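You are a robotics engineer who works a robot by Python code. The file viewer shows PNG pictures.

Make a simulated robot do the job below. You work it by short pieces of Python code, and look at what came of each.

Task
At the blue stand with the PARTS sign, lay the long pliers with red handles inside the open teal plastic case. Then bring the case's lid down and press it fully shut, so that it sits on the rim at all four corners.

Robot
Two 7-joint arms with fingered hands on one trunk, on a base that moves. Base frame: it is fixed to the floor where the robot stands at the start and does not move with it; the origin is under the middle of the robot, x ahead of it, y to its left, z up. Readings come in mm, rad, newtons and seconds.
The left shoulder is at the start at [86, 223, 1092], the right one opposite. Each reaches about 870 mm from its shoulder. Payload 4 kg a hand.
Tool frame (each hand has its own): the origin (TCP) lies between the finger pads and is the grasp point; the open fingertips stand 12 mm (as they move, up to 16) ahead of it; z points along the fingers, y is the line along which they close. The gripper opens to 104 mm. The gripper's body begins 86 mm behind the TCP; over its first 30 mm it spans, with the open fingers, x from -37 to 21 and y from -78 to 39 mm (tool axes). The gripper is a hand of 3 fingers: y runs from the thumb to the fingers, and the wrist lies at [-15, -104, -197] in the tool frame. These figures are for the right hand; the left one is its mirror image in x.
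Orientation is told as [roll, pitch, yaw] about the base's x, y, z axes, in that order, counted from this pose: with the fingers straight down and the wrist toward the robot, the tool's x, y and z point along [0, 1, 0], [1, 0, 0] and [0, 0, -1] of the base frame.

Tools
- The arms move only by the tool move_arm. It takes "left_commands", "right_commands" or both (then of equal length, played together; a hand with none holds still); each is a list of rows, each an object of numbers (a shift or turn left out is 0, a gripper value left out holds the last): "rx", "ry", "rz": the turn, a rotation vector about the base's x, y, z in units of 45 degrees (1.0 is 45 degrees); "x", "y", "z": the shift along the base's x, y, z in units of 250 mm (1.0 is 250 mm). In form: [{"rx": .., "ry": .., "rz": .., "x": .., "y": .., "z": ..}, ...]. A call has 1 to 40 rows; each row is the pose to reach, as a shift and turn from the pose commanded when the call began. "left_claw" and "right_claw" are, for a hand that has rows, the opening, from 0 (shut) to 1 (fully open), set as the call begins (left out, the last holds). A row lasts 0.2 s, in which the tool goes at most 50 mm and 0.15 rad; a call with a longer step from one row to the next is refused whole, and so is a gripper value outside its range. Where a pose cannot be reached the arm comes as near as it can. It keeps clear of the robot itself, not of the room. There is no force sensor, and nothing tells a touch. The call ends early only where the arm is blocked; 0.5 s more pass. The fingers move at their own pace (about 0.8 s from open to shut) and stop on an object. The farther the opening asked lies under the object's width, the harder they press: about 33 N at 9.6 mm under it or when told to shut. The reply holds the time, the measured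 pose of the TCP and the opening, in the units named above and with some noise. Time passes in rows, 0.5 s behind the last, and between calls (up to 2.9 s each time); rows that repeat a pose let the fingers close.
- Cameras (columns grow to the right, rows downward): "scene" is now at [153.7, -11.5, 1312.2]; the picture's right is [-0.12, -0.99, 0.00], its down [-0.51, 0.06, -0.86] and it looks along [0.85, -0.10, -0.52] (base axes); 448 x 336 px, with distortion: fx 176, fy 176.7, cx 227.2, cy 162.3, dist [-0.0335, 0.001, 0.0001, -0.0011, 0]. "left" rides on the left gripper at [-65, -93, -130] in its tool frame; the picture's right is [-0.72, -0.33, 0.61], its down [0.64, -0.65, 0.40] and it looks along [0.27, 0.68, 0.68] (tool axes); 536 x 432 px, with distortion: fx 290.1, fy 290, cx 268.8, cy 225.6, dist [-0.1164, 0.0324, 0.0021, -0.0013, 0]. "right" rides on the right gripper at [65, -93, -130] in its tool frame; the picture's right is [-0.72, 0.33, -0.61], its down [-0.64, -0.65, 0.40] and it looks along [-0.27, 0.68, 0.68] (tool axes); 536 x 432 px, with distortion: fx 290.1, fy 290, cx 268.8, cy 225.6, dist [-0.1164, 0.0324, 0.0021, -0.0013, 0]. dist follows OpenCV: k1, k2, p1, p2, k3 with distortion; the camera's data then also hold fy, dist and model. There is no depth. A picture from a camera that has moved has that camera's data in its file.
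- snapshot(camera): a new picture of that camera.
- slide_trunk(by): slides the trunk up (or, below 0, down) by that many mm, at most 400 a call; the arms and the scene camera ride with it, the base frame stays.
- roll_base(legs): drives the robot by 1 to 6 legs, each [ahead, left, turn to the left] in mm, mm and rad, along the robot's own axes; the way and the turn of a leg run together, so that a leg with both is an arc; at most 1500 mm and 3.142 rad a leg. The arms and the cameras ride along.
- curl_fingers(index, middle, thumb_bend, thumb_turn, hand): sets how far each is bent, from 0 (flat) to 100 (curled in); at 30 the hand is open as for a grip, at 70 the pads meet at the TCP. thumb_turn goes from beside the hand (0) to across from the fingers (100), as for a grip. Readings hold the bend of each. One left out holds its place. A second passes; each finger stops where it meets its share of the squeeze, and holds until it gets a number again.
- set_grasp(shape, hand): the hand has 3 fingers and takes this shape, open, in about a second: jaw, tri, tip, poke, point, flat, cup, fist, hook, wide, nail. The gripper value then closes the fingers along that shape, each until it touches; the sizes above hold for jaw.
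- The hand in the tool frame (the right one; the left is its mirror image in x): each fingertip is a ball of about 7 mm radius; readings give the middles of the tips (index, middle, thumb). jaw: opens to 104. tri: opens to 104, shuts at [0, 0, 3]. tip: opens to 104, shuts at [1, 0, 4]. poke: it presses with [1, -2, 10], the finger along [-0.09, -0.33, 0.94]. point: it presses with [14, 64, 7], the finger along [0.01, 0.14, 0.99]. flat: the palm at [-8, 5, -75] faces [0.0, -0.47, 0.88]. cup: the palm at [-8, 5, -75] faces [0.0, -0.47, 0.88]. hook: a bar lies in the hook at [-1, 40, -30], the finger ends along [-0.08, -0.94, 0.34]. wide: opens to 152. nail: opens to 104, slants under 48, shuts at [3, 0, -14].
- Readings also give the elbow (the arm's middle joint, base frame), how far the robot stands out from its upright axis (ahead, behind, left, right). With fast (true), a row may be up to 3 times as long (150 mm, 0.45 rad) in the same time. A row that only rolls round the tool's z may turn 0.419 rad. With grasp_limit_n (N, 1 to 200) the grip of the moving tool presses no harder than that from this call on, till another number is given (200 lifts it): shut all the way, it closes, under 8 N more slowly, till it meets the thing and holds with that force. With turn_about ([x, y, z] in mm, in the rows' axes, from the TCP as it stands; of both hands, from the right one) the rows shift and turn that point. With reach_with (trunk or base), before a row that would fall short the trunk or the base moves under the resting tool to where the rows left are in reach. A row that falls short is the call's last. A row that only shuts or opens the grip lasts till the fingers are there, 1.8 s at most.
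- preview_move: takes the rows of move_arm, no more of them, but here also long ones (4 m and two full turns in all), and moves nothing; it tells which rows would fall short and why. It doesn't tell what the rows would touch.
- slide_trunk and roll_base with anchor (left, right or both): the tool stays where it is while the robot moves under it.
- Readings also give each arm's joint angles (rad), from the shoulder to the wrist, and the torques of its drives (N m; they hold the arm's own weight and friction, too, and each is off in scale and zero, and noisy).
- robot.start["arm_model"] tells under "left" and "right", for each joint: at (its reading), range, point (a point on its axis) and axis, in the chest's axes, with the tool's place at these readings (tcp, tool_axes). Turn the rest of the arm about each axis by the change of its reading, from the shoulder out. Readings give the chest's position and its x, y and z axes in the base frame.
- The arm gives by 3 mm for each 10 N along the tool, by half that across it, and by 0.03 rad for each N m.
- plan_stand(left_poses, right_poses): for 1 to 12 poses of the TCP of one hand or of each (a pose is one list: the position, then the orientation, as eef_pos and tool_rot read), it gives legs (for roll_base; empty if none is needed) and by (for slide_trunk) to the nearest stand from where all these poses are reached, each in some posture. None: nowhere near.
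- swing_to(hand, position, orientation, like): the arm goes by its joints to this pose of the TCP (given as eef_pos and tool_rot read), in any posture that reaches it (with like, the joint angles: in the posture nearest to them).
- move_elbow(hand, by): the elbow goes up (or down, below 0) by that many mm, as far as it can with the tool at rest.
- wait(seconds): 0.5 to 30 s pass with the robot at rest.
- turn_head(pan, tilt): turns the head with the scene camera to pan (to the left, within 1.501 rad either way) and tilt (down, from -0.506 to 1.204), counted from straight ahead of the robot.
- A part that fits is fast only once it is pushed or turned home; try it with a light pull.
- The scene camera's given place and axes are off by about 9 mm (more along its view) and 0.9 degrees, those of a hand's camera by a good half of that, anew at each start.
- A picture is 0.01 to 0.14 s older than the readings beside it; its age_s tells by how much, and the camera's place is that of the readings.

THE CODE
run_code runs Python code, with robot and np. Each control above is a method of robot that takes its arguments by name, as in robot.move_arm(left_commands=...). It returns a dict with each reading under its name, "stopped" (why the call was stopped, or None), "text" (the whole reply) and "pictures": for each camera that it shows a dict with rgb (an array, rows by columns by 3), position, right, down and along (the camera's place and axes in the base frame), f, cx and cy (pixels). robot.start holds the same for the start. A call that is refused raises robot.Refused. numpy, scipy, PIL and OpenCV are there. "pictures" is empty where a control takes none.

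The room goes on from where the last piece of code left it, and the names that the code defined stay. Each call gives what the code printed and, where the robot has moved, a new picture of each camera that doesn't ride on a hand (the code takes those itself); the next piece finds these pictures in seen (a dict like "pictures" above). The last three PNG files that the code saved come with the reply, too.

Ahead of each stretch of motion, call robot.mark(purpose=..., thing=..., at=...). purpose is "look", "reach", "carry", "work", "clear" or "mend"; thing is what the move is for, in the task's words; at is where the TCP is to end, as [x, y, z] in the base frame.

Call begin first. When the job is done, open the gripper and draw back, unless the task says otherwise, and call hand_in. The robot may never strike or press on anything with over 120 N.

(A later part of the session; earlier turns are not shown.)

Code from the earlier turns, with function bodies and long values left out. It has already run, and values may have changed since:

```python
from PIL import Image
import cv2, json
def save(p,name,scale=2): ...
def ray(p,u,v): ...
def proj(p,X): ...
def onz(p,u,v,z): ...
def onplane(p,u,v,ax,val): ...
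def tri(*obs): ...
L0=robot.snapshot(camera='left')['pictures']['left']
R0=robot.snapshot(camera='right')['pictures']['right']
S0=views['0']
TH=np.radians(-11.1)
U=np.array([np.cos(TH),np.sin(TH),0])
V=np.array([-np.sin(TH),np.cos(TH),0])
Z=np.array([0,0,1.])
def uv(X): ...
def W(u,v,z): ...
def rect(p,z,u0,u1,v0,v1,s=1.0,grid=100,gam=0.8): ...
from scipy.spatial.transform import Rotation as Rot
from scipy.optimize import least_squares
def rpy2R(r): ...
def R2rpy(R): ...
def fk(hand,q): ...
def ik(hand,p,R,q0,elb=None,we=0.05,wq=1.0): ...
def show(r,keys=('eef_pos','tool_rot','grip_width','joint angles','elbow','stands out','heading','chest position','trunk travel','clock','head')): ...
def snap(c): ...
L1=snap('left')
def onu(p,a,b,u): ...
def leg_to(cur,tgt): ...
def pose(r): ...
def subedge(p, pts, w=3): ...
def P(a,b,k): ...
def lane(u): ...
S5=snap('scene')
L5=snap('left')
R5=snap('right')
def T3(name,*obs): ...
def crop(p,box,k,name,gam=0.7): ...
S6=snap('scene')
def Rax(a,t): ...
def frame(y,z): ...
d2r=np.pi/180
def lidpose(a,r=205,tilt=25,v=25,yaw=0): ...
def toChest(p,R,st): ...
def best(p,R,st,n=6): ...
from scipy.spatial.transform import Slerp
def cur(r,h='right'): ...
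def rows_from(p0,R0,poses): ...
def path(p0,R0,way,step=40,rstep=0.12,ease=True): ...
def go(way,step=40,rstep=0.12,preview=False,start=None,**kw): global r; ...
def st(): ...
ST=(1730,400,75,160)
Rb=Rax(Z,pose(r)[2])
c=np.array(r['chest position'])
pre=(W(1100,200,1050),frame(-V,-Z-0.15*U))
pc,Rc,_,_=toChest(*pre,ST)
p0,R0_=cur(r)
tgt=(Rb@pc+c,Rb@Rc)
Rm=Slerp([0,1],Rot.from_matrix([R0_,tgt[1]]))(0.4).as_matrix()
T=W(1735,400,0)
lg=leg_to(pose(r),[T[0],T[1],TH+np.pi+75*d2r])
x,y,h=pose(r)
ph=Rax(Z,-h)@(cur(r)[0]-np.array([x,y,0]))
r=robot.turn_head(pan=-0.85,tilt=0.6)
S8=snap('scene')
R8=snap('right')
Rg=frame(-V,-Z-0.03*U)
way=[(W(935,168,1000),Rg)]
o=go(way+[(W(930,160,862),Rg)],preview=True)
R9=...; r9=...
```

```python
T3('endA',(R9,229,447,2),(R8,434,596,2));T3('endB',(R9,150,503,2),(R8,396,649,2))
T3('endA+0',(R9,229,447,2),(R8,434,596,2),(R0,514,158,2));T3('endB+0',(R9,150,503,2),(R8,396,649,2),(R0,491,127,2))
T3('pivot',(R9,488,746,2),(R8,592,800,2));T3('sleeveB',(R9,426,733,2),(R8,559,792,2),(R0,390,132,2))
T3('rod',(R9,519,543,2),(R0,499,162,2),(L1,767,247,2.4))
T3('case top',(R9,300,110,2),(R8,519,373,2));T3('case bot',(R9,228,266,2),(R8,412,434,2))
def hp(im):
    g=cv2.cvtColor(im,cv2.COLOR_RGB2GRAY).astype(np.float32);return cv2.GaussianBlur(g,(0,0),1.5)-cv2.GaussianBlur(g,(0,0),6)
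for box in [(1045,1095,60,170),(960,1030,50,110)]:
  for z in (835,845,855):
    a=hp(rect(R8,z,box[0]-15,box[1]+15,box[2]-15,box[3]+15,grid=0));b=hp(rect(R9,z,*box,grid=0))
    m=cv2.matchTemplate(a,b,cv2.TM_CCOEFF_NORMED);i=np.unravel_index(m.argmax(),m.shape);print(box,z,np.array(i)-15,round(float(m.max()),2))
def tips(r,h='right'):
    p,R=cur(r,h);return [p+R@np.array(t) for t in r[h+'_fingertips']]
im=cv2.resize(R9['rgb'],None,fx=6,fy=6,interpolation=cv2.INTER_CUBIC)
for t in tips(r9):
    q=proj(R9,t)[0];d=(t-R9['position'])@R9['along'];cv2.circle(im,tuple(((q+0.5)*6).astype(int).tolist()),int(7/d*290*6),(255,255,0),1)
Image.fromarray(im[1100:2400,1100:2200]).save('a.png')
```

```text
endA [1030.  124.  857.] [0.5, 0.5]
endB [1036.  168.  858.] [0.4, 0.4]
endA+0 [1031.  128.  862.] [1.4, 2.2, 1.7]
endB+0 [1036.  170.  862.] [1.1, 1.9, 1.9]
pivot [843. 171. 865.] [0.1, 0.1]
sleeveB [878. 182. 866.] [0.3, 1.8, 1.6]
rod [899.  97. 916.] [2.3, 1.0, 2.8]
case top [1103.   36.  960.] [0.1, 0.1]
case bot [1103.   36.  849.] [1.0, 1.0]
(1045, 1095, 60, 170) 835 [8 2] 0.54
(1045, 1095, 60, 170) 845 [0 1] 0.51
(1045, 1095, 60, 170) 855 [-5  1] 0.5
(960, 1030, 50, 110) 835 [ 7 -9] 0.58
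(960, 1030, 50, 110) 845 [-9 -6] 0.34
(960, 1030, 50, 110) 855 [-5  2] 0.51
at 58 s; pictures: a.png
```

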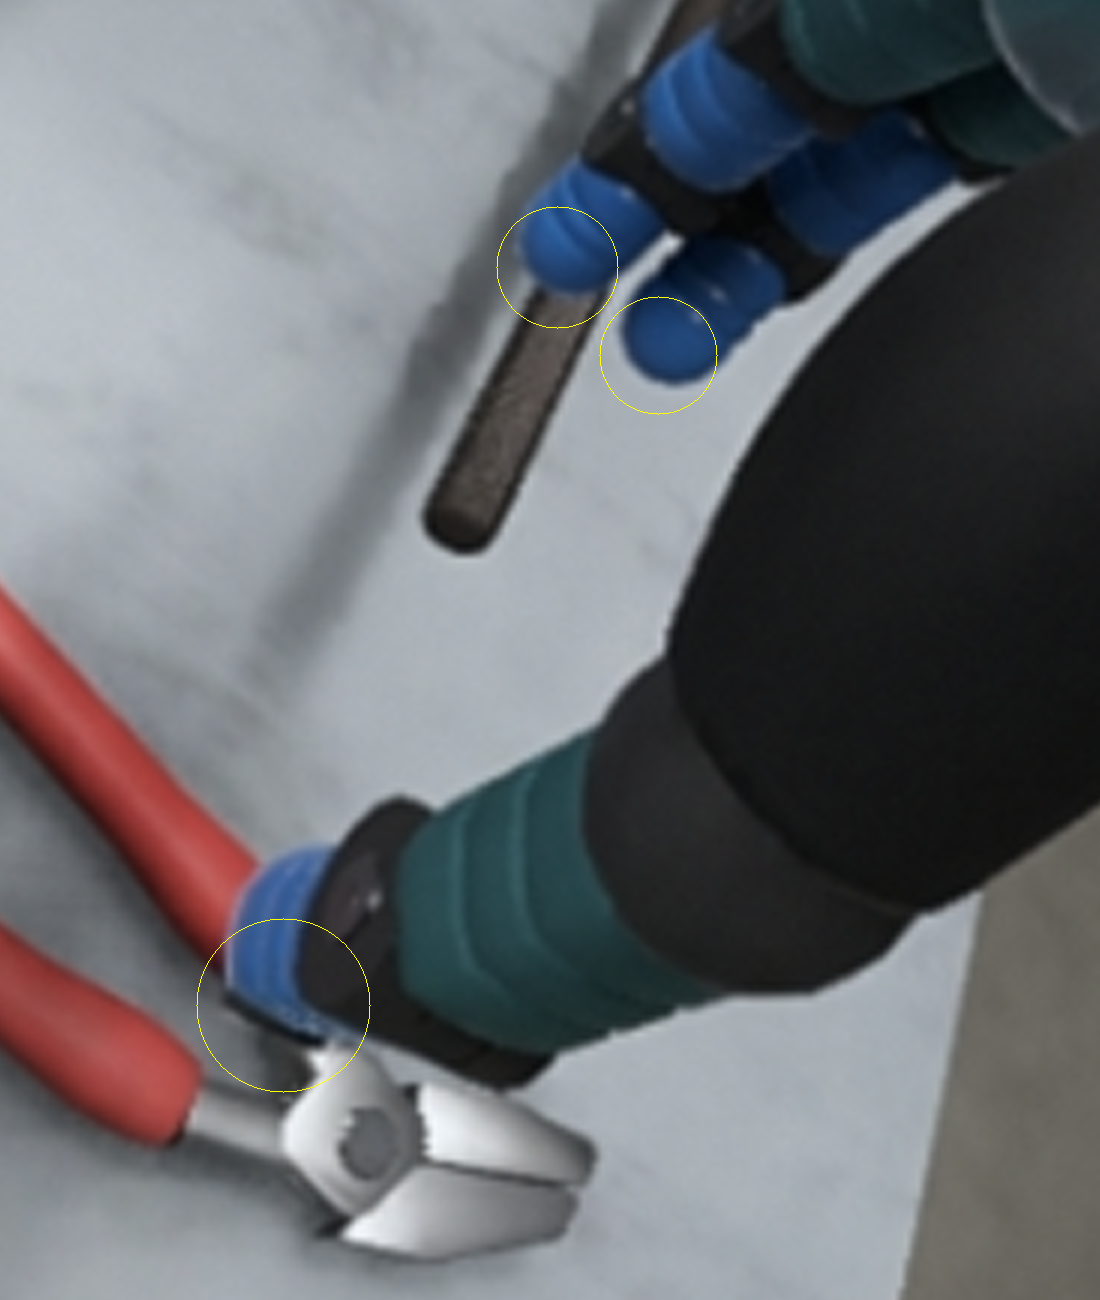

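```python
# views: (picture, camera, stand)
VW={'S0':(S0,'s',0),'L0':(L0,'l',0),'R0':(R0,'r',0),'L1':(L1,'l',0),'S5':(S5,'s',1),'L5':(L5,'l',1),'R5':(R5,'r',1),'S6':(S6,'s',1),'S8':(S8,'s',2),'R8':(R8,'r',2),'R9':(R9,'r',2)}
KS={'S0':3,'S5':3,'S6':3,'S8':3,'L1':2.4}
OB={'endA':{'R9':(229,447),'R8':(434,596),'R0':(514,158),'L0':(743,30),'L1':(753,307),'S8':(742,586),'S6':(785,171),'S0':(654,460)},
'endB':{'R9':(150,503),'R8':(396,649),'R0':(491,127),'L0':(706,56),'L1':(718,338),'S8':(766,597),'S6':(811,173),'S0':(632,457)},
'pivot':{'R9':(488,746),'R8':(592,800)},
'sleeveB':{'R9':(426,733),'R8':(559,792),'R0':(390,132),'L0':(757,119)},
'rod':{'R9':(519,543),'R0':(499,162),'L1':(767,247),'S0':(663,468),'S6':(763,100)},
'btR':{'R9':(300,110),'R8':(519,373),'R5':(611,300),'S8':(673,552),'S6':(745,116)},
'ftR':{'L5':(706,87),'R5':(573,295),'S8':(570,675),'S6':(747,216),'S5':(741,627)},
'ftL':{'S8':(350,559),'S6':(391,204),'S5':(420,619)},
'btL':{'R8':(657,186),'S8':(476,480),'S6':(453,113),'R5':(341,30)},
'hR':{'R8':(577,312),'R5':(551,227),'L5':(527,223),'S8':(625,525)},
'hL':{'R8':(648,213),'R5':(404,83),'S8':(519,486)},
'ltL':{'R8':(928,77),'L5':(138,270),'S5':(487,377),'S8':(468,328)},
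'ltR':{'R5':(802,119),'S5':(738,377),'S8':(697,373)},
'lbR':{'L5':(594,149),'R5':(616,292),'R8':(540,388),'R9':(316,115),'S8':(680,540)},
}
TIPOB=[('R9',tips(r9)[0],((1100+572+0.5)/6-0.5,(1100+243+0.5)/6-0.5)),('R9',tips(r9)[1],((1100+671+0.5)/6-0.5,(1100+335+0.5)/6-0.5))]
CI={'s':0,'l':1,'r':2}
def fix(p,m,sd=None,ctr=None):
    A=np.stack([p['right'],p['down'],p['along']],1);q=dict(p)
    pos=p['position']+A@m[:3];A=A@Rot.from_rotvec(m[3:]).as_matrix()
    if sd is not None:
        Rz=Rax(Z,sd[2]);pos=ctr+Rz@(pos-ctr)+np.array([sd[0],sd[1],0]);A=Rz@A
    q['position']=pos;q['right'],q['down'],q['along']=A.T;return q
CTR=[np.array([0,0,0.]),np.array([2007,-438,0.]),np.array([1782,63,0.])]
def BA(verbose=True):
    names=list(OB)
    X0=np.array([tri(*[(VW[v][0],*P(*o,KS.get(v,2))) for v,o in OB[n].items()])[0] for n in names])
    def unpack(x): return x[:18].reshape(3,6),np.vstack([x[18:24].reshape(2,3),np.zeros(3)]),x[24:].reshape(-1,3)
    def f(x):
        M,SD,X=unpack(x);e=[]
        cams={v:fix(p,M[CI[c]],SD[s],CTR[s]) for v,(p,c,s) in VW.items()}
        for n,Xi in zip(names,X):
            for v,o in OB[n].items(): e.append((proj(cams[v],Xi)[0]-P(*o,KS.get(v,2)))/1.0)
        for v,t,o in TIPOB: e.append((proj(cams[v],t)[0]-o)/2.0)
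        sg=np.array([[5,5,8,.01,.01,.01],[3,3,4,.006,.006,.006],[3,3,4,.006,.006,.006]])
        e.append((M/sg).ravel());e.append((SD[:2]/[3,3,.003]).ravel())
        return np.concatenate(e)
    s=least_squares(f,np.r_[np.zeros(24),X0.ravel()],loss='soft_l1',x_scale='jac')
    M,SD,X=unpack(s.x)
    if verbose:
        print(M,SD,'rms',np.sqrt(np.mean(s.fun**2)))
        for n,Xi in zip(names,X): print(n,np.round([Xi@U,Xi@V,Xi[2]],1))
    return M,dict(zip(names,X))
M,PT=BA()
def fr(p): return fix(p,M[2])
def fs(p): return fix(p,M[0])
Image.fromarray(np.hstack([rect(fr(R8),860,760,1200,0,300,s=0.5,grid=50),rect(fr(R9),860,760,1200,0,300,s=0.5,grid=50)])).save('a.png')
for box in [(1045,1095,60,170)]:
  for z in (840,845,850,855):
    a=hp(rect(fr(R8),z,box[0]-15,box[1]+15,box[2]-15,box[3]+15,grid=0));b=hp(rect(fr(R9),z,*box,grid=0))
    m=cv2.matchTemplate(a,b,cv2.TM_CCOEFF_NORMED);i=np.unravel_index(m.argmax(),m.shape);print(box,z,np.array(i)-15,round(float(m.max()),2))
```

```text
[[  1.838  -3.956 -14.544   0.01    0.006   0.005]
 [  0.013   2.819   3.9    -0.006   0.003  -0.001]
 [ -0.791   1.591  -7.882  -0.005  -0.006  -0.   ]] [[ 1.569  0.574  0.   ]
 [-1.293  0.916 -0.001]
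 [ 0.     0.     0.   ]] rms 0.6370170936746207
endA [1032.   132.4  858. ]
endB [1038.2  176.   858.2]
pivot [843.5 179.3 865.6]
sleeveB [876.4 189.2 862.8]
rod [898.4 102.5 911.6]
btR [1104.9   47.6  964.8]
ftR [1355.8   38.1  965.9]
ftL [1330.3 -370.7  964.3]
btL [1086.  -351.   964.3]
hR [1093.7  -43.3  970.3]
hL [1083.5 -261.1  970.6]
ltL [1033.5 -354.1 1225.7]
ltR [1054.9   54.8 1224.3]
lbR [1094.3   52.7  973.7]
(1045, 1095, 60, 170) 840 [11  0] 0.35
(1045, 1095, 60, 170) 845 [2 0] 0.46
(1045, 1095, 60, 170) 850 [-1  0] 0.44
(1045, 1095, 60, 170) 855 [-5 15] 0.48
at 58 s; pictures: a.png
```

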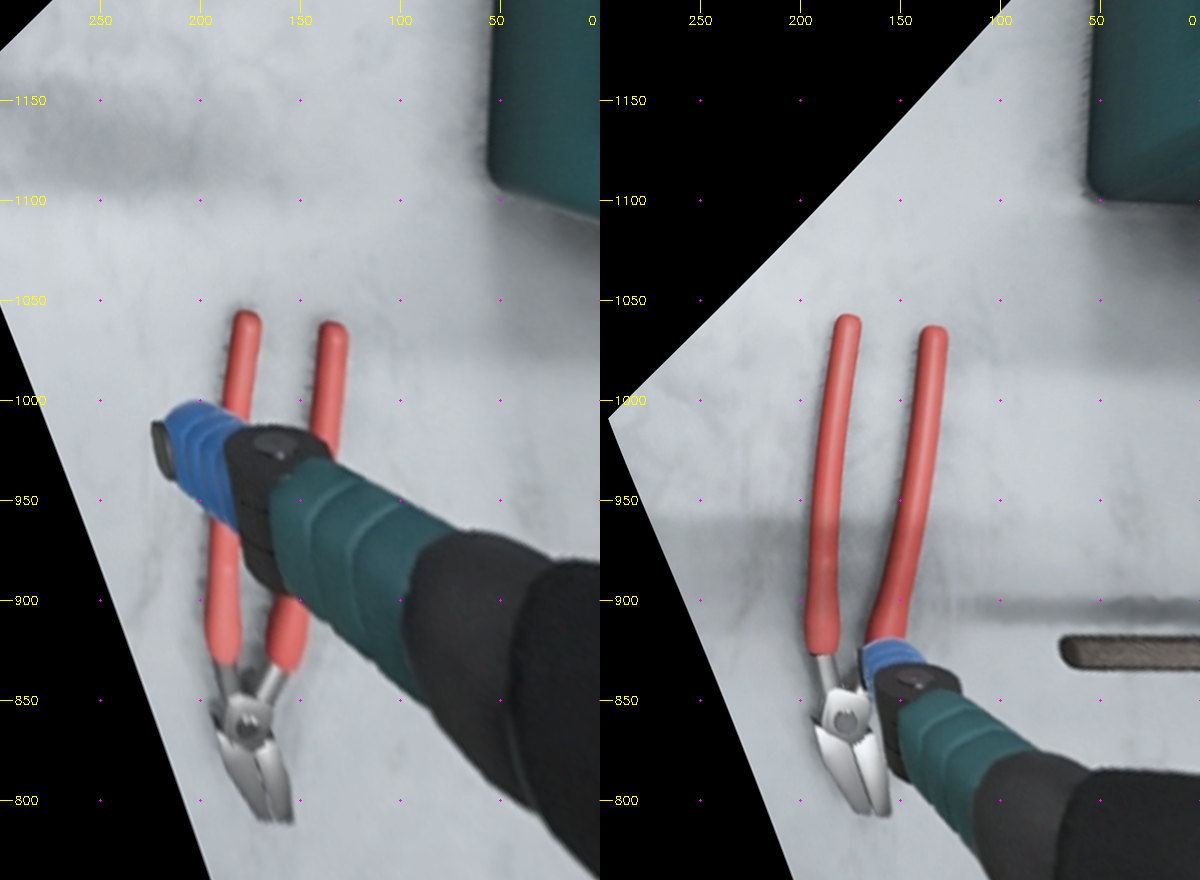

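```python
ax=Rax(Z,-7*d2r)@U; cl=Rax(Z,-7*d2r)@(-V)   # pliers axis (head->handles), closing direction
Rg=frame(cl,-Z*np.cos(4*d2r)-ax*np.sin(4*d2r))
G=W(928,167,862)
go([(G+np.array([0,0,38.])+2.5*ax,Rg)],step=35)
R10=snap('right');r10=r;save(R10,'right.png',2)
im=np.hstack([rect(fr(R9),860,780,1080,50,260,s=0.4,grid=50),rect(fr(R10),860,780,1080,50,260,s=0.4,grid=50)])
for t in tips(r):
    cv2.circle(im,(int((260-t@V)/0.4),int((1080-t@U)/0.4)),17,(0,255,0),1);cv2.circle(im,(525+int((260-t@V)/0.4),int((1080-t@U)/0.4)),17,(0,255,0),1)
Image.fromarray(im).save('a.png')
T3('rod',(fr(R9),519,543,2),(fix(R0,M[2]),499,162,2))
```

```text
stopped None | tcp uv [930.5 169.  900.3] y [-0.126 -0.992  0.006] z [-0.07   0.003 -0.998] grip 72.3 
  q [0.126, 0.901, 0.682, 1.03, 1.065, -1.323, -0.995] elbow [1234.  406. 1068.] tau [6.71, 17.02, 3.82, 4.69, 0.5, 0.26, 0.03] t 60.0
rod [899. 102. 912.] [1.3, 1.3]
at 60 s; pictures: scene, right.png, a.png
```

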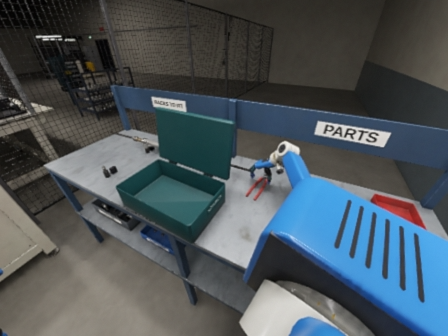

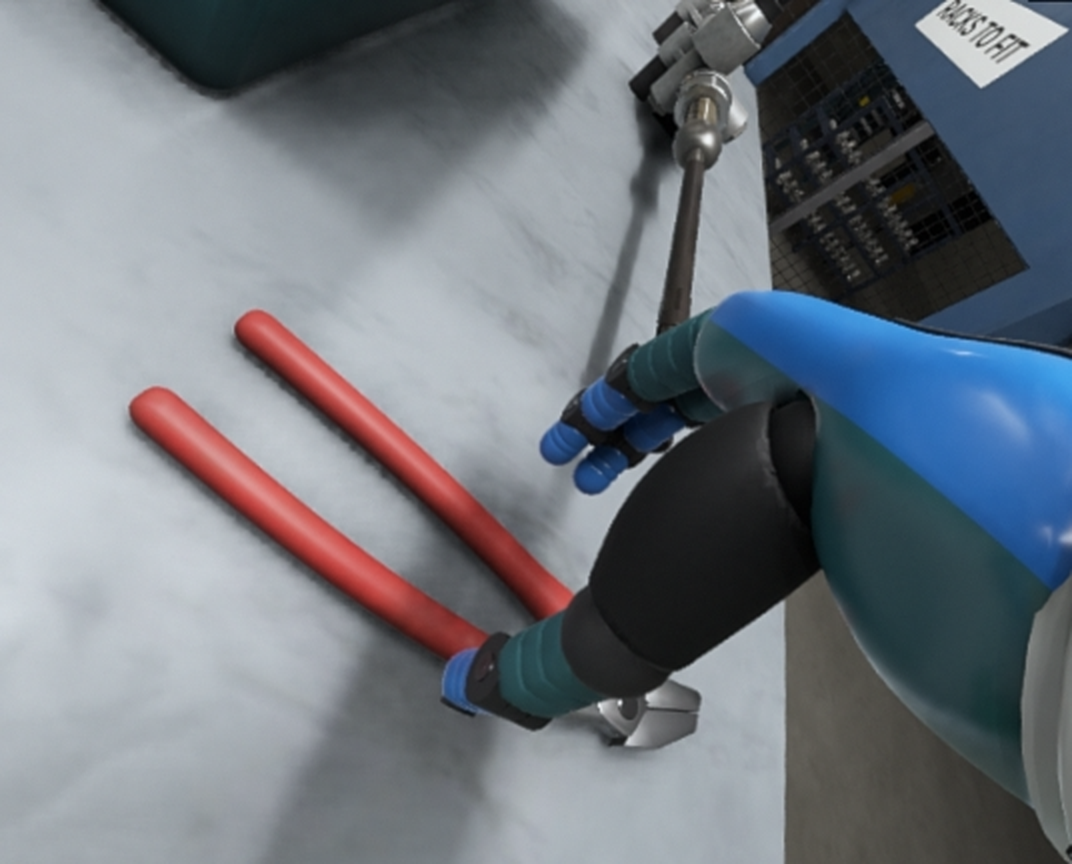

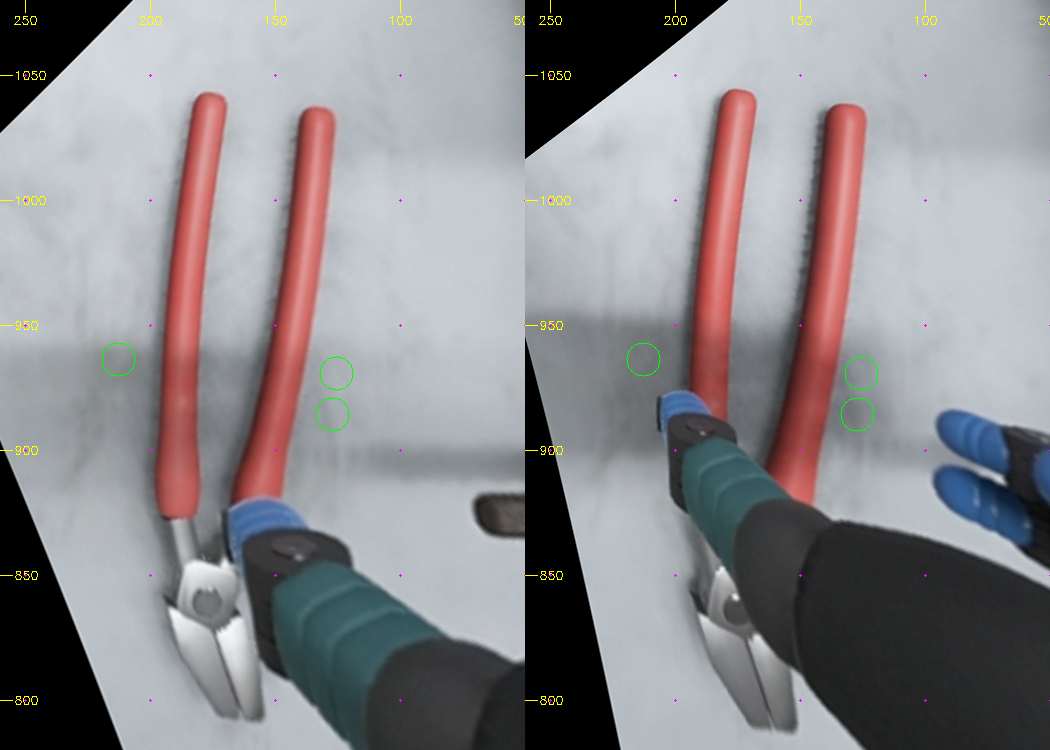

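```python
VW['R10']=(R10,'r',2);OB['endA']['R10']=(254,326);OB['endB']['R10']=(151,406);OB['pivot']['R10']=(627,709)
M,PT=BA()
zc=(PT['endA'][2]+PT['endB'][2])/2
G=W(928,166.5,861.0)
go([(G,Rg)],step=15)
R11=snap('right');save(R11,'a.png',2)
print([np.round([t@U,t@V,t[2]],1) for t in tips(r)])
```

```text
[[  1.813  -3.744 -13.753   0.011   0.006   0.005]
 [  0.117   3.39    4.278  -0.004   0.003  -0.002]
 [ -0.953   2.189  -5.365  -0.003  -0.005   0.001]] [[ 1.389  0.216 -0.   ]
 [-1.666  0.532 -0.   ]
 [ 0.     0.     0.   ]] rms 0.6905823302283474
endA [1032.1  131.   858.7]
endB [1038.2  174.3  858.9]
pivot [843.6 178.2 865.5]
sleeveB [876.8 187.7 862.8]
rod [898.5 101.5 911.5]
btR [1103.8   46.5  963.9]
ftR [1355.2   37.7  965.8]
ftL [1329.4 -371.6  964. ]
btL [1086.  -350.5  964.7]
hR [1093.3  -43.6  970.5]
hL [1083.4 -260.9  970.9]
ltL [1033.1 -354.7 1225.4]
ltR [1054.1   54.1 1224.3]
lbR [1093.4   51.8  972.9]
stopped None | tcp uv [928.6 164.7 861.2] y [-0.125 -0.992  0.001] z [-0.077  0.009 -0.997] grip 71.8 
  q [0.161, 0.876, 0.654, 0.922, 1.054, -1.25, -1.073] elbow [1237.  396. 1060.] tau [5.6, 14.78, 3.37, 3.78, 0.34, 0.2, 0.03] t 61.3
[array([928.6, 121. , 857. ]), array([912.2, 122.6, 858.1]), array([934.1, 208.1, 858.3])]
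at 61 s; pictures: scene, a.png
```

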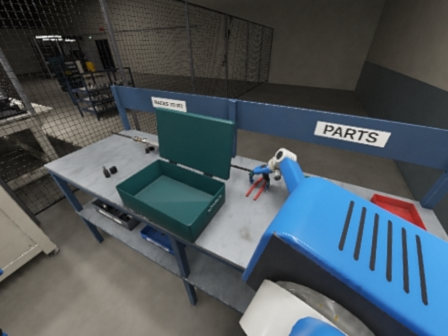

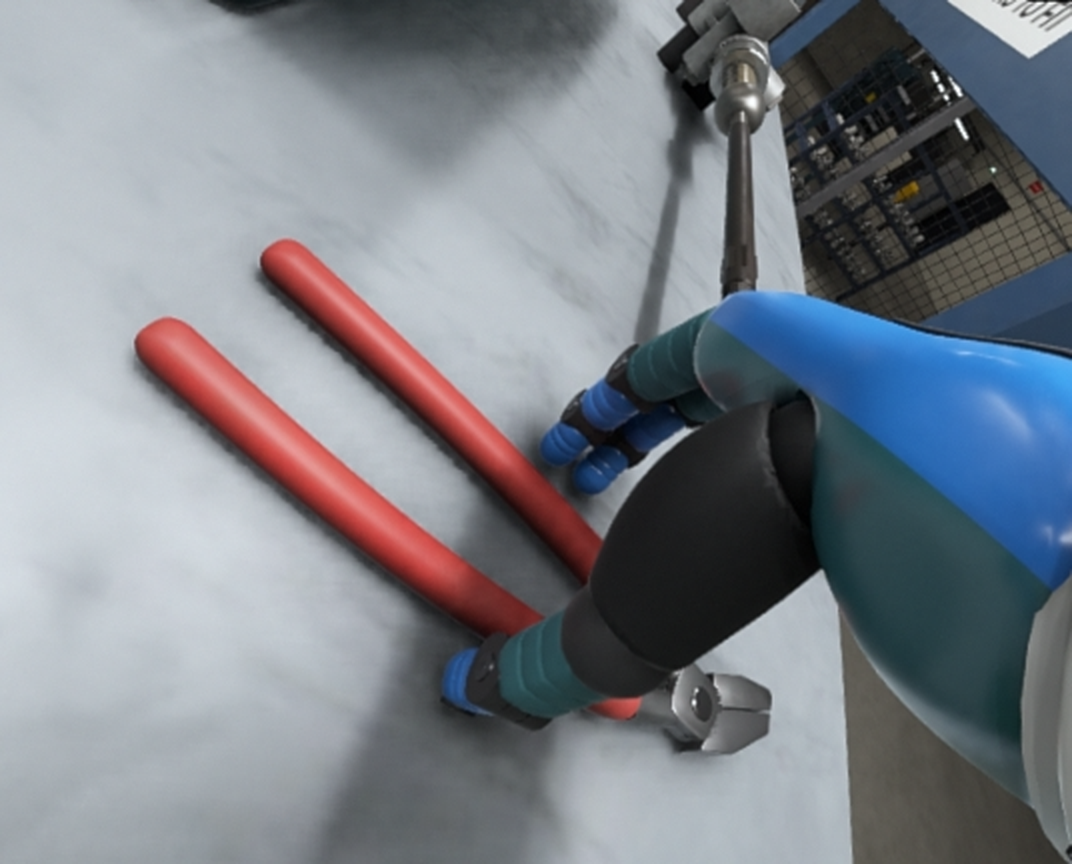

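```python
r=robot.move_arm(right_commands=[{}],right_claw=0.0);st();print(r['right_fingertips'],r['right_bend'])
R12=snap('right');save(R12,'a.png',2)
if r['right_grip_width']>38:
    robot.mark(purpose="carry", thing="long pliers with red handles", at=W(1225,-150,868).round().tolist())
    p,R=cur(r)
    go([(p+np.array([0,0,35.])+4*U,R)],step=12);print(r['right_fingertips'])
    R13=snap('right');r13=r;save(R13,'b.png',2)
```

```text
stopped None | tcp uv [928.4 162.3 862.4] y [-0.127 -0.992  0.003] z [-0.075  0.007 -0.997] grip 58.2 
  q [0.161, 0.874, 0.654, 0.922, 1.054, -1.25, -1.073] elbow [1236.  400. 1058.] tau [5.79, 15.11, 3.36, 3.53, -0.07, 0.01, -0.07] t 62.2
[[5.5, 35.2, 4.2], [-11.0, 31.2, 3.7], [0.4, -39.8, 3.0]] [49.0, 51.0, 45.0, 99.0]
stopped None | tcp uv [930.9 164.3 894. ] y [-0.126 -0.992 -0.006] z [-0.073  0.015 -0.997] grip 37.4 
  q [0.129, 0.897, 0.667, 1.03, 1.056, -1.314, -0.99] elbow [1237.  407. 1066.] tau [7.43, 18.3, 4.85, 5.4, 0.88, 0.45, 0.04] t 63.6
[[5.9, 26.8, 4.2], [-10.5, 24.9, 5.6], [1.4, -36.0, 2.4]]
at 64 s; pictures: scene, a.png, b.png
```

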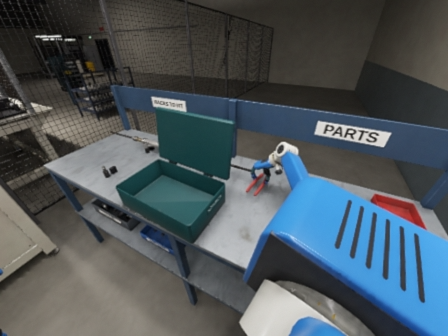

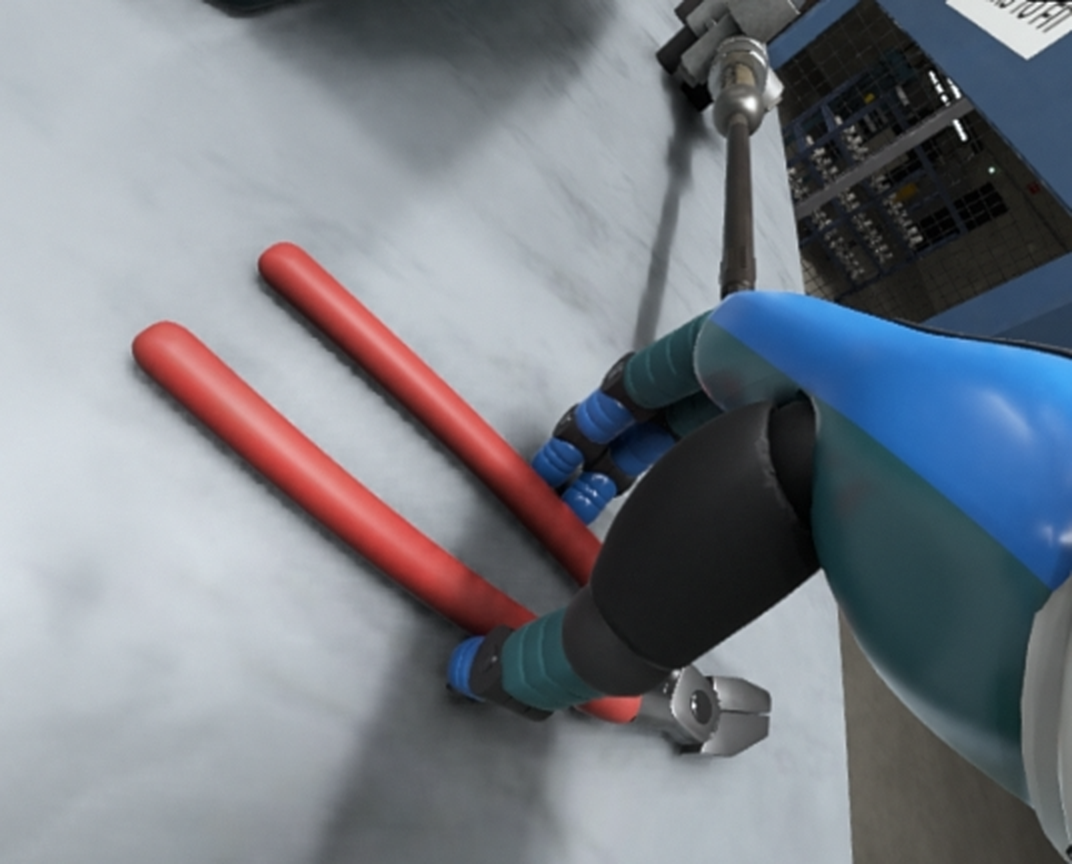

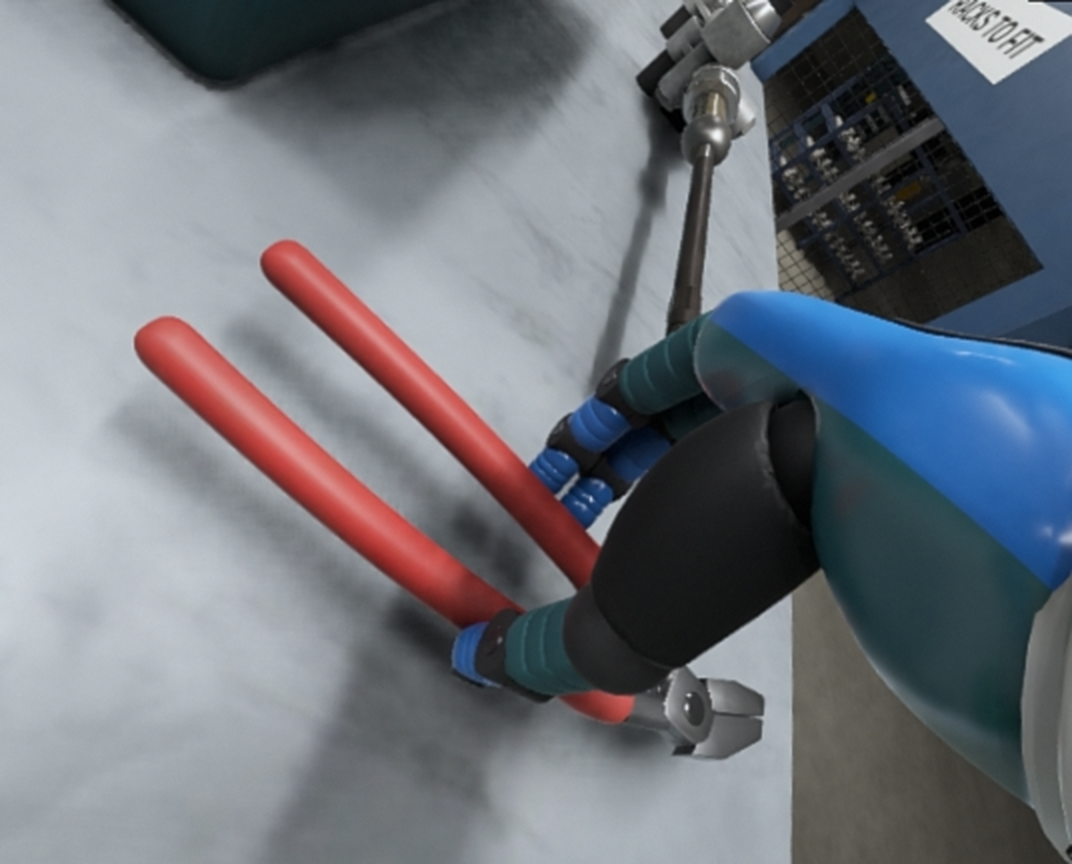

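```python
CA=-2.7*d2r
cb=Rax(Z,CA)@U; ca=Rax(Z,CA)@V     # case: forward (to its front), and along hinge (to robot's right)
C0=W(1219,-160,0)
print('floor corner',uv(tri((fr(R8),*P(583,231,2)),(fs(S8),*P(486,524,3)))[0]))
p,R=cur(r)
def Ryaw(f): return Rax(Z,f*(-90+7-2.7)*d2r)@Rg
Rpl=Ryaw(1)
over=C0+15*ca+5*cb+1010*Z
way=[(W(1010,172,985),Rg),(W(1170,165,1030),Ryaw(0.2)),(W(1235,20,1035),Ryaw(0.7)),(over,Rpl)]
o=go(way+[(over-142*Z,Rpl)],preview=True)
# clearance of nose / handle ends / fingers from the lid
for p_,R_ in path(p,R,way):
    print(uv(p_),'nose',uv(p_+R_@Rg.T@(-137*ax)),'ends',uv(p_+R_@Rg.T@(115*ax)),'fingers',uv(p_+R_@np.array([-20,65,-40.])))
```

```text
floor corner [1089. -360.  861.]
26 every row is in reach
right fingertips at the last pose, as now bent (base frame): [[1148.0, -378.0, 864.0], [1153.0, -361.0, 865.0], [1209.0, -387.0, 866.0]]
[941. 166. 911.] nose [805. 183. 912.] ends [1055.  152.  911.] fingers [916. 103. 953.]
[964. 169. 944.] nose [828. 186. 944.] ends [1078.  154.  944.] fingers [939. 106. 985.]
[989. 171. 970.] nose [853. 187. 971.] ends [1103.  156.  970.] fingers [ 964.  108. 1012.]
[1017.  172.  989.] nose [882. 191. 989.] ends [1131.  157.  989.] fingers [ 991.  110. 1030.]
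[1055.  174. 1003.] nose [ 921.  202. 1003.] ends [1168.  151. 1003.] fingers [1025.  114. 1044.]
[1099.  175. 1015.] nose [ 967.  212. 1015.] ends [1210.  144. 1015.] fingers [1065.  117. 1056.]
[1139.  173. 1024.] nose [1010.  219. 1024.] ends [1248.  135. 1024.] fingers [1101.  118. 1066.]
[1166.  167. 1029.] nose [1040.  221. 1029.] ends [1272.  122. 1029.] fingers [1125.  114. 1071.]
[1179.  156. 1031.] nose [1059.  222. 1031.] ends [1279.  101. 1031.] fingers [1132.  108. 1072.]
[1190.  141. 1032.] nose [1079.  220. 1032.] ends [1284.   74. 1032.] fingers [1139.   97. 1074.]
[1201.  121. 1033.] nose [1099.  212. 1033.] ends [1287.   45. 1033.] fingers [1145.   84. 1075.]
[1212.   99. 1034.] nose [1120.  200. 1034.] ends [1289.   13. 1034.] fingers [1152.   68. 1075.]
[1221.   74. 1035.] nose [1141.  185. 1035.] ends [1288.  -20. 1035.] fingers [1158.   50. 1076.]
[1229.   47. 1035.] nose [1162.  167. 1035.] ends [1285.  -53. 1035.] fingers [1164.   30. 1076.]
[1235.   19. 1035.] nose [1182.  146. 1035.] ends [1280.  -86. 1035.] fingers [1169.   10. 1076.]
[1238.  -11. 1033.] nose [1198.  120. 1033.] ends [1272. -121. 1033.] fingers [1171.  -14. 1074.]
[1238.  -45. 1029.] nose [1210.   89. 1029.] ends [1261. -158. 1029.] fingers [1170.  -42. 1070.]
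[1234.  -83. 1022.] nose [1220.   53. 1022.] ends [1246. -198. 1022.] fingers [1167.  -73. 1063.]
[1228. -124. 1014.] nose [1228.   13. 1014.] ends [1228. -239. 1014.] fingers [1163. -107. 1055.]
[1225. -145. 1010.] nose [1231.   -8. 1010.] ends [1219. -260. 1010.] fingers [1161. -125. 1051.]
at 64 s; pictures: scene
```

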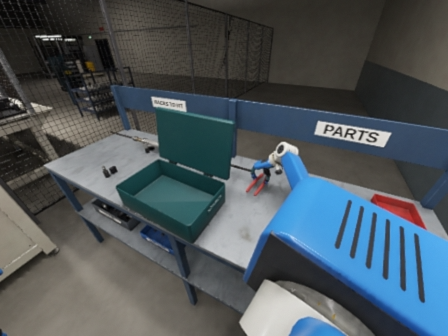

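```python
go(way);print(r['right_fingertips'])
R14=snap('right');r14=r;S14=snap('scene');save(R14,'right.png',2);crop(S14,(90,80,290,260),6,'a.png')
```

```text
stopped None | tcp uv [1224.5 -144.8 1010.4] y [-0.999  0.044  0.003] z [ 0.     0.069 -0.998] grip 36.2 
  q [1.066, 0.817, -0.826, 1.276, 0.627, -1.929, 1.73] elbow [1268.  166. 1184.] tau [18.12, 8.4, 7.62, 1.68, -0.79, -0.25, 0.05] t 69.0
[[5.0, 25.6, 4.0], [-10.5, 24.9, 5.6], [-2.5, -35.9, 3.6]]
at 69 s; pictures: scene, right.png, a.png
```

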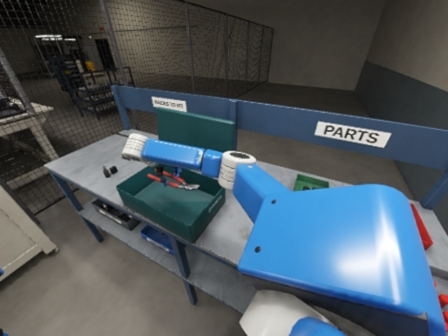

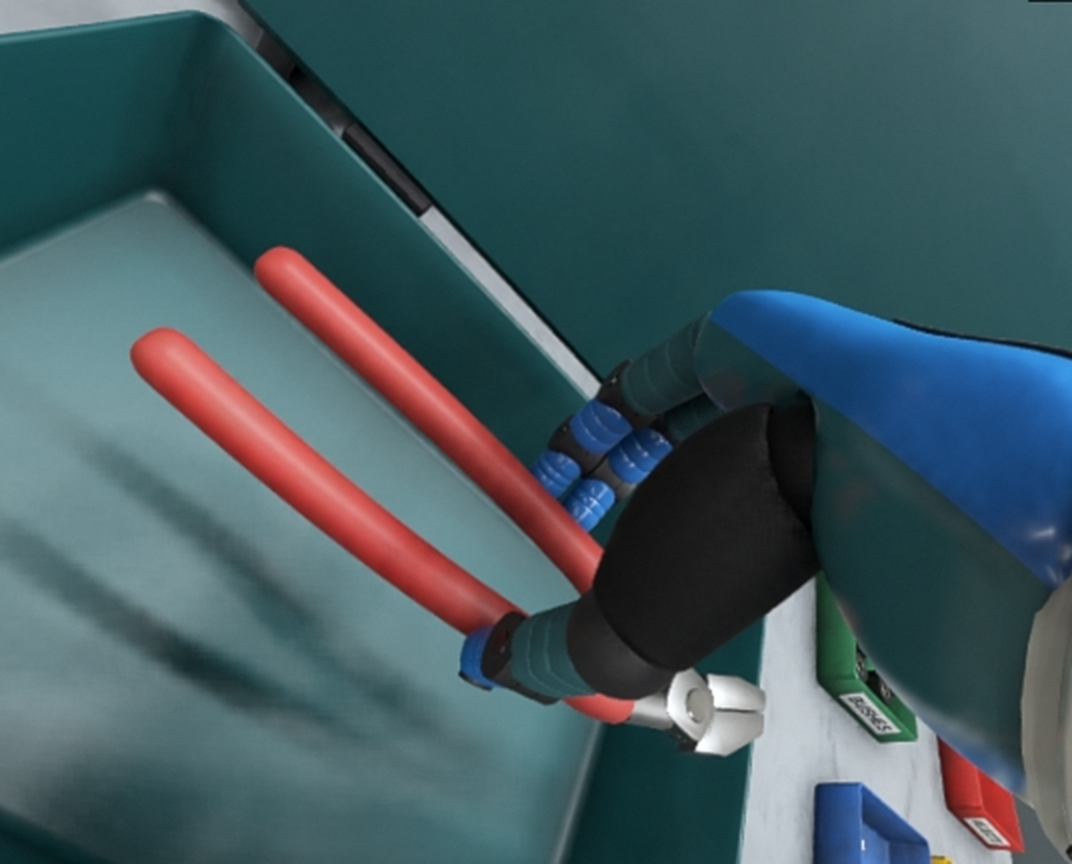

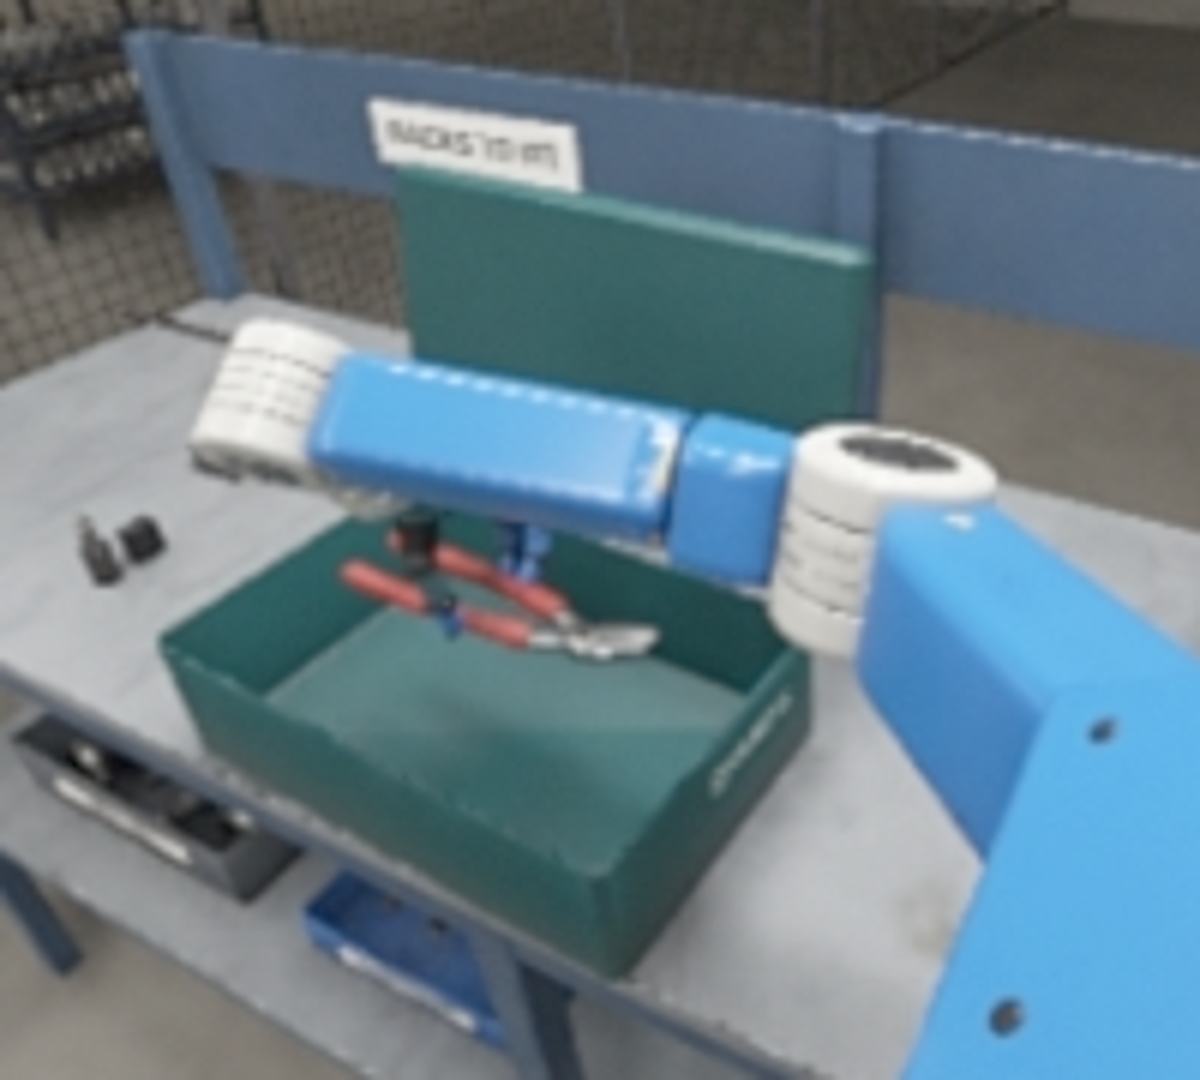

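```python
VW['R14']=(R14,'r',2);OB['btL']['R14']=(207,15);OB['hL']['R14']=(387,168)
OB['flBL']={'R14':(153,193),'R8':(583,231),'S8':(486,524)}
M,PT=BA()
for nm,pts,z in [('floor back edge',[(200,225),(350,372),(500,520)],854),('floor right edge',[(598,740),(560,855)],854),('floor front edge',[(2,808),(120,860)],854),('rim right',[(763,630),(742,855)],965),('rim back',[(330,130),(590,400)],965)]:
    print(nm,[uv(onz(fr(R14),*P(a,b,2),z)).tolist() for a,b in pts])
```

```text
[[  0.85   -4.154 -14.785   0.01    0.007   0.005]
 [  0.061   3.645   4.961  -0.005   0.005  -0.003]
 [ -0.522   2.408  -3.218  -0.002  -0.005   0.   ]] [[ 0.078 -0.123 -0.   ]
 [ 0.539 -0.601  0.002]
 [ 0.     0.     0.   ]] rms 0.740759292549709
endA [1031.1  129.6  857.5]
endB [1037.2  173.   857.7]
pivot [842.9 176.9 864.7]
sleeveB [876.1 186.3 861.8]
rod [897.8 100.2 910.4]
btR [1103.    44.8  962.7]
ftR [1356.2   36.2  965.1]
ftL [1328.2 -376.9  961.2]
btL [1082.8 -362.2  961.2]
hR [1092.4  -45.4  969.1]
hL [1081.7 -265.4  969.3]
ltL [1031.9 -358.3 1224.2]
ltR [1053.1   51.8 1223.8]
lbR [1092.6   50.4  971.6]
flBL [1091.5 -355.2  858.3]
floor back edge [[1083.0, -330.0, 854.0], [1092.0, -214.0, 854.0], [1105.0, -82.0, 854.0]]
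floor right edge [[1191.0, 47.0, 854.0], [1262.0, 40.0, 854.0]]
floor front edge [[1337.0, -211.0, 854.0], [1337.0, -167.0, 854.0]]
rim right [[1128.0, 51.0, 965.0], [1250.0, 48.0, 965.0]]
rim back [[1086.0, -294.0, 965.0], [1092.0, -118.0, 965.0]]
at 69 s; pictures: none, as the robot has not moved
```

```python
p0,R0_=cur(r)
PL=W(1220,-150,868)
poses=path(p0,R0_,[(PL+18*Z,Rpl)],step=35)+[(PL+dz*Z,Rpl) for dz in (10,4,0)]
r=robot.move_arm(right_commands=rows_from(p0,R0_,poses));st();print(r['right_fingertips'])
R15=snap('right');save(R15,'right.png',2)
```

```text
stopped None | tcp uv [1220.9 -149.5  869. ] y [-0.999  0.044  0.003] z [ 0.     0.069 -0.998] grip 36.8 
  q [0.946, 0.67, -0.911, 1.035, 0.531, -1.655, 1.787] elbow [1297.  165. 1124.] tau [17.43, 7.43, 6.26, 1.91, -0.92, -0.11, -0.04] t 70.9
[[5.0, 25.6, 4.0], [-10.5, 24.9, 5.6], [-1.3, -35.9, 3.3]]
at 71 s; pictures: scene, right.png
```

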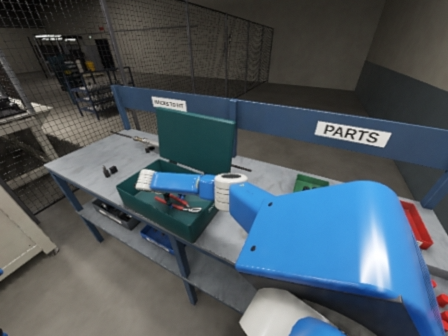

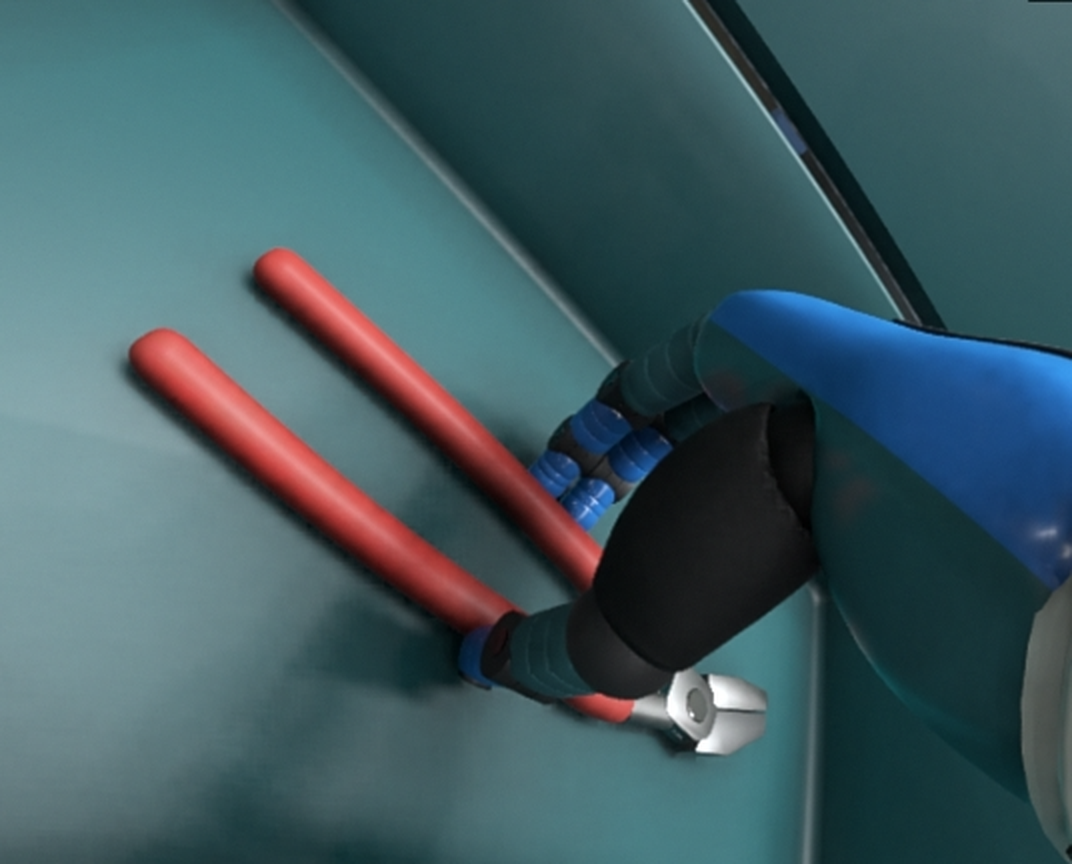

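```python
for z in (850,853,856,859):
    a=onz(fr(R15),*P(470,200,2),z);b=onz(fr(R14),*P(350,372,2),z);c_=onz(fr(R15),*P(812,760,2),z);d_=onz(fr(R14),*P(580,797,2),z)
    print(z,round(a@cb,1),round(b@cb,1),'|',round(c_@ca,1),round(d_@ca,1))
p0,R0_=cur(r)
r=robot.move_arm(right_commands=rows_from(p0,R0_,[(p0-2*Z,R0_),(p0-3.5*Z,R0_)]));st()
robot.mark(purpose="clear", thing="long pliers with red handles", at=W(1230,-120,1030).round().tolist())
r=robot.move_arm(right_commands=[{}],right_claw=0.72);st();print(r['right_fingertips'])
R16=snap('right');save(R16,'right.png',2)
```

```text
850 1092.6 1098.1 | 111.3 105.6
853 1097.5 1100.5 | 105.5 102.8
856 1102.3 1102.9 | 99.7 100.1
859 1107.1 1105.3 | 93.9 97.3
stopped None | tcp uv [1221.  -149.4  868.6] y [-0.999  0.046  0.003] z [ 0.     0.069 -0.998] grip 36.9 
  q [0.946, 0.667, -0.911, 1.026, 0.531, -1.649, 1.785] elbow [1299.  166. 1118.] tau [16.51, 5.66, 5.24, 0.98, -0.17, 0.37, 0.12] t 71.7
stopped None | tcp uv [1220.4 -149.6  865.7] y [-0.999  0.046  0.006] z [-0.003  0.068 -0.998] grip 76.1 
  q [0.944, 0.663, -0.913, 1.025, 0.525, -1.646, 1.789] elbow [1299.  164. 1120.] tau [15.38, 6.62, 5.12, 1.67, -0.25, -0.06, -0.01] t 73.7
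[[6.7, 44.9, 3.5], [-11.2, 45.2, 3.9], [-0.2, -46.1, 3.0]]
at 74 s; pictures: scene, right.png
```

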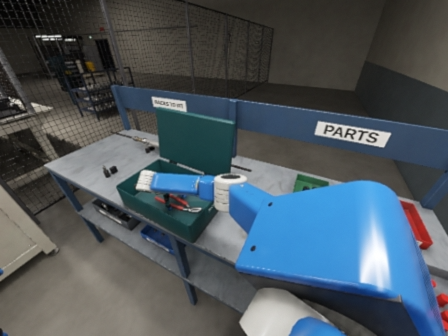

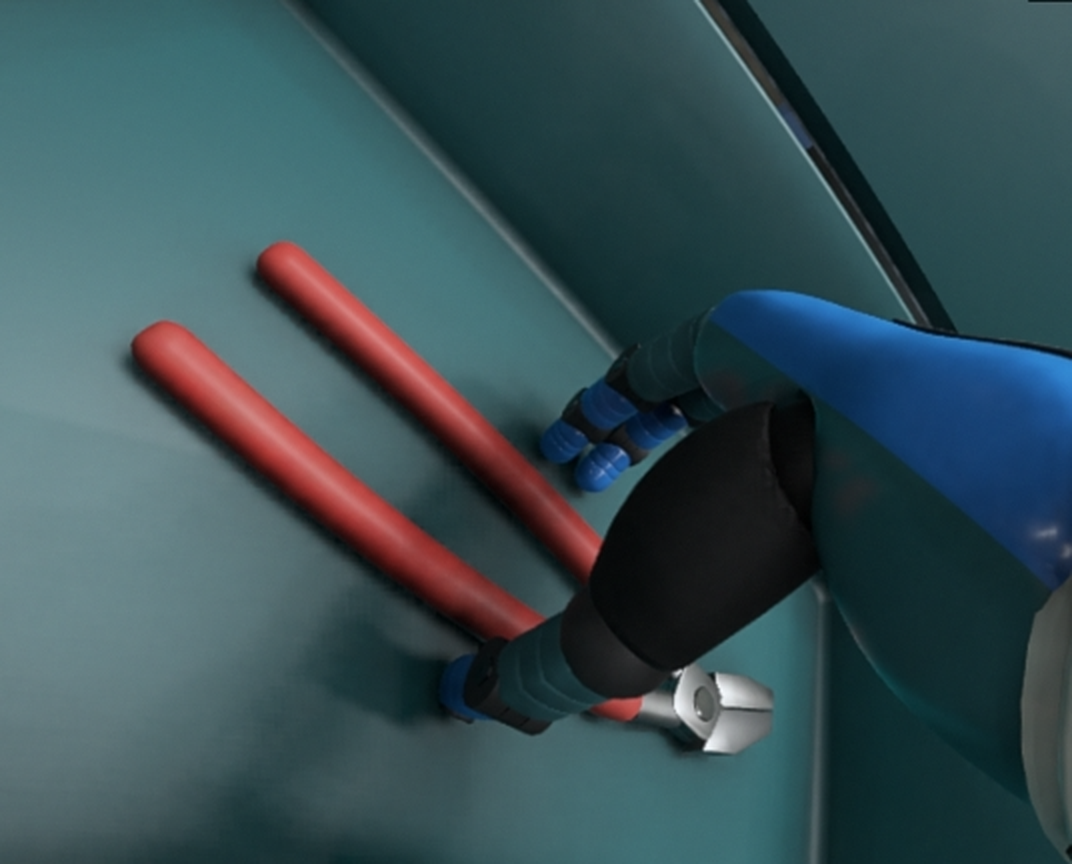

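```python
hd=PT['hR']-PT['hL'];hd[2]=0;ca=hd/np.linalg.norm(hd);cb=np.cross(ca,Z)
H0=PT['hR'].copy()
def cf(X): X=np.array(X)-H0;return np.round([X@cb,X@ca,X[2]],1)
for n in ['btR','ftR','ftL','btL','ltL','ltR','lbR']: print(n,cf(PT[n]))
def onca(p,a,b,k,s):
    o,d=ray(p,*P(a,b,k));return o+d*(s-(o-H0)@ca)/(d@ca)
for nm,p_,pts,k in [('R9',fr(R9),[(318,118),(352,158),(430,0),(517,2)],2),('R8',fr(R8),[(542,388),(556,414),(1070,228),(1070,293),(860,305)],2),('S8',fs(S8),[(697,373),(706,367),(680,540),(688,533)],3)]:
    print(nm,[cf(onca(p_,a,b,k,97)).tolist() for a,b in pts])
crop(R9,(130,0,360,110),6,'a.png',0.6);crop(R8,(250,90,536,230),5,'b.png',0.6)
```

```text
btR [ 6.3 90.6 -6.4]
ftR [259.6  94.3  -4. ]
ftL [ 251.6 -319.7   -7.9]
btL [   5.8 -316.9   -7.9]
ltL [ -45.3 -315.5  255.2]
ltR [-43.8  95.2 254.7]
lbR [-4.4 95.7  2.6]
R9 [[-6.4, 97.0, 2.9], [-26.7, 97.0, 1.0], [-21.5, 97.0, 71.6], [-45.5, 97.0, 92.8]]
R8 [[-4.3, 97.0, 4.2], [-22.4, 97.0, 0.4], [-42.4, 97.0, 242.7], [-68.1, 97.0, 236.7], [-36.9, 97.0, 167.2]]
S8 [[-49.3, 97.0, 250.7], [-75.8, 97.0, 249.8], [-1.6, 97.0, 8.0], [-27.2, 97.0, 3.1]]
at 74 s; pictures: a.png, b.png
```

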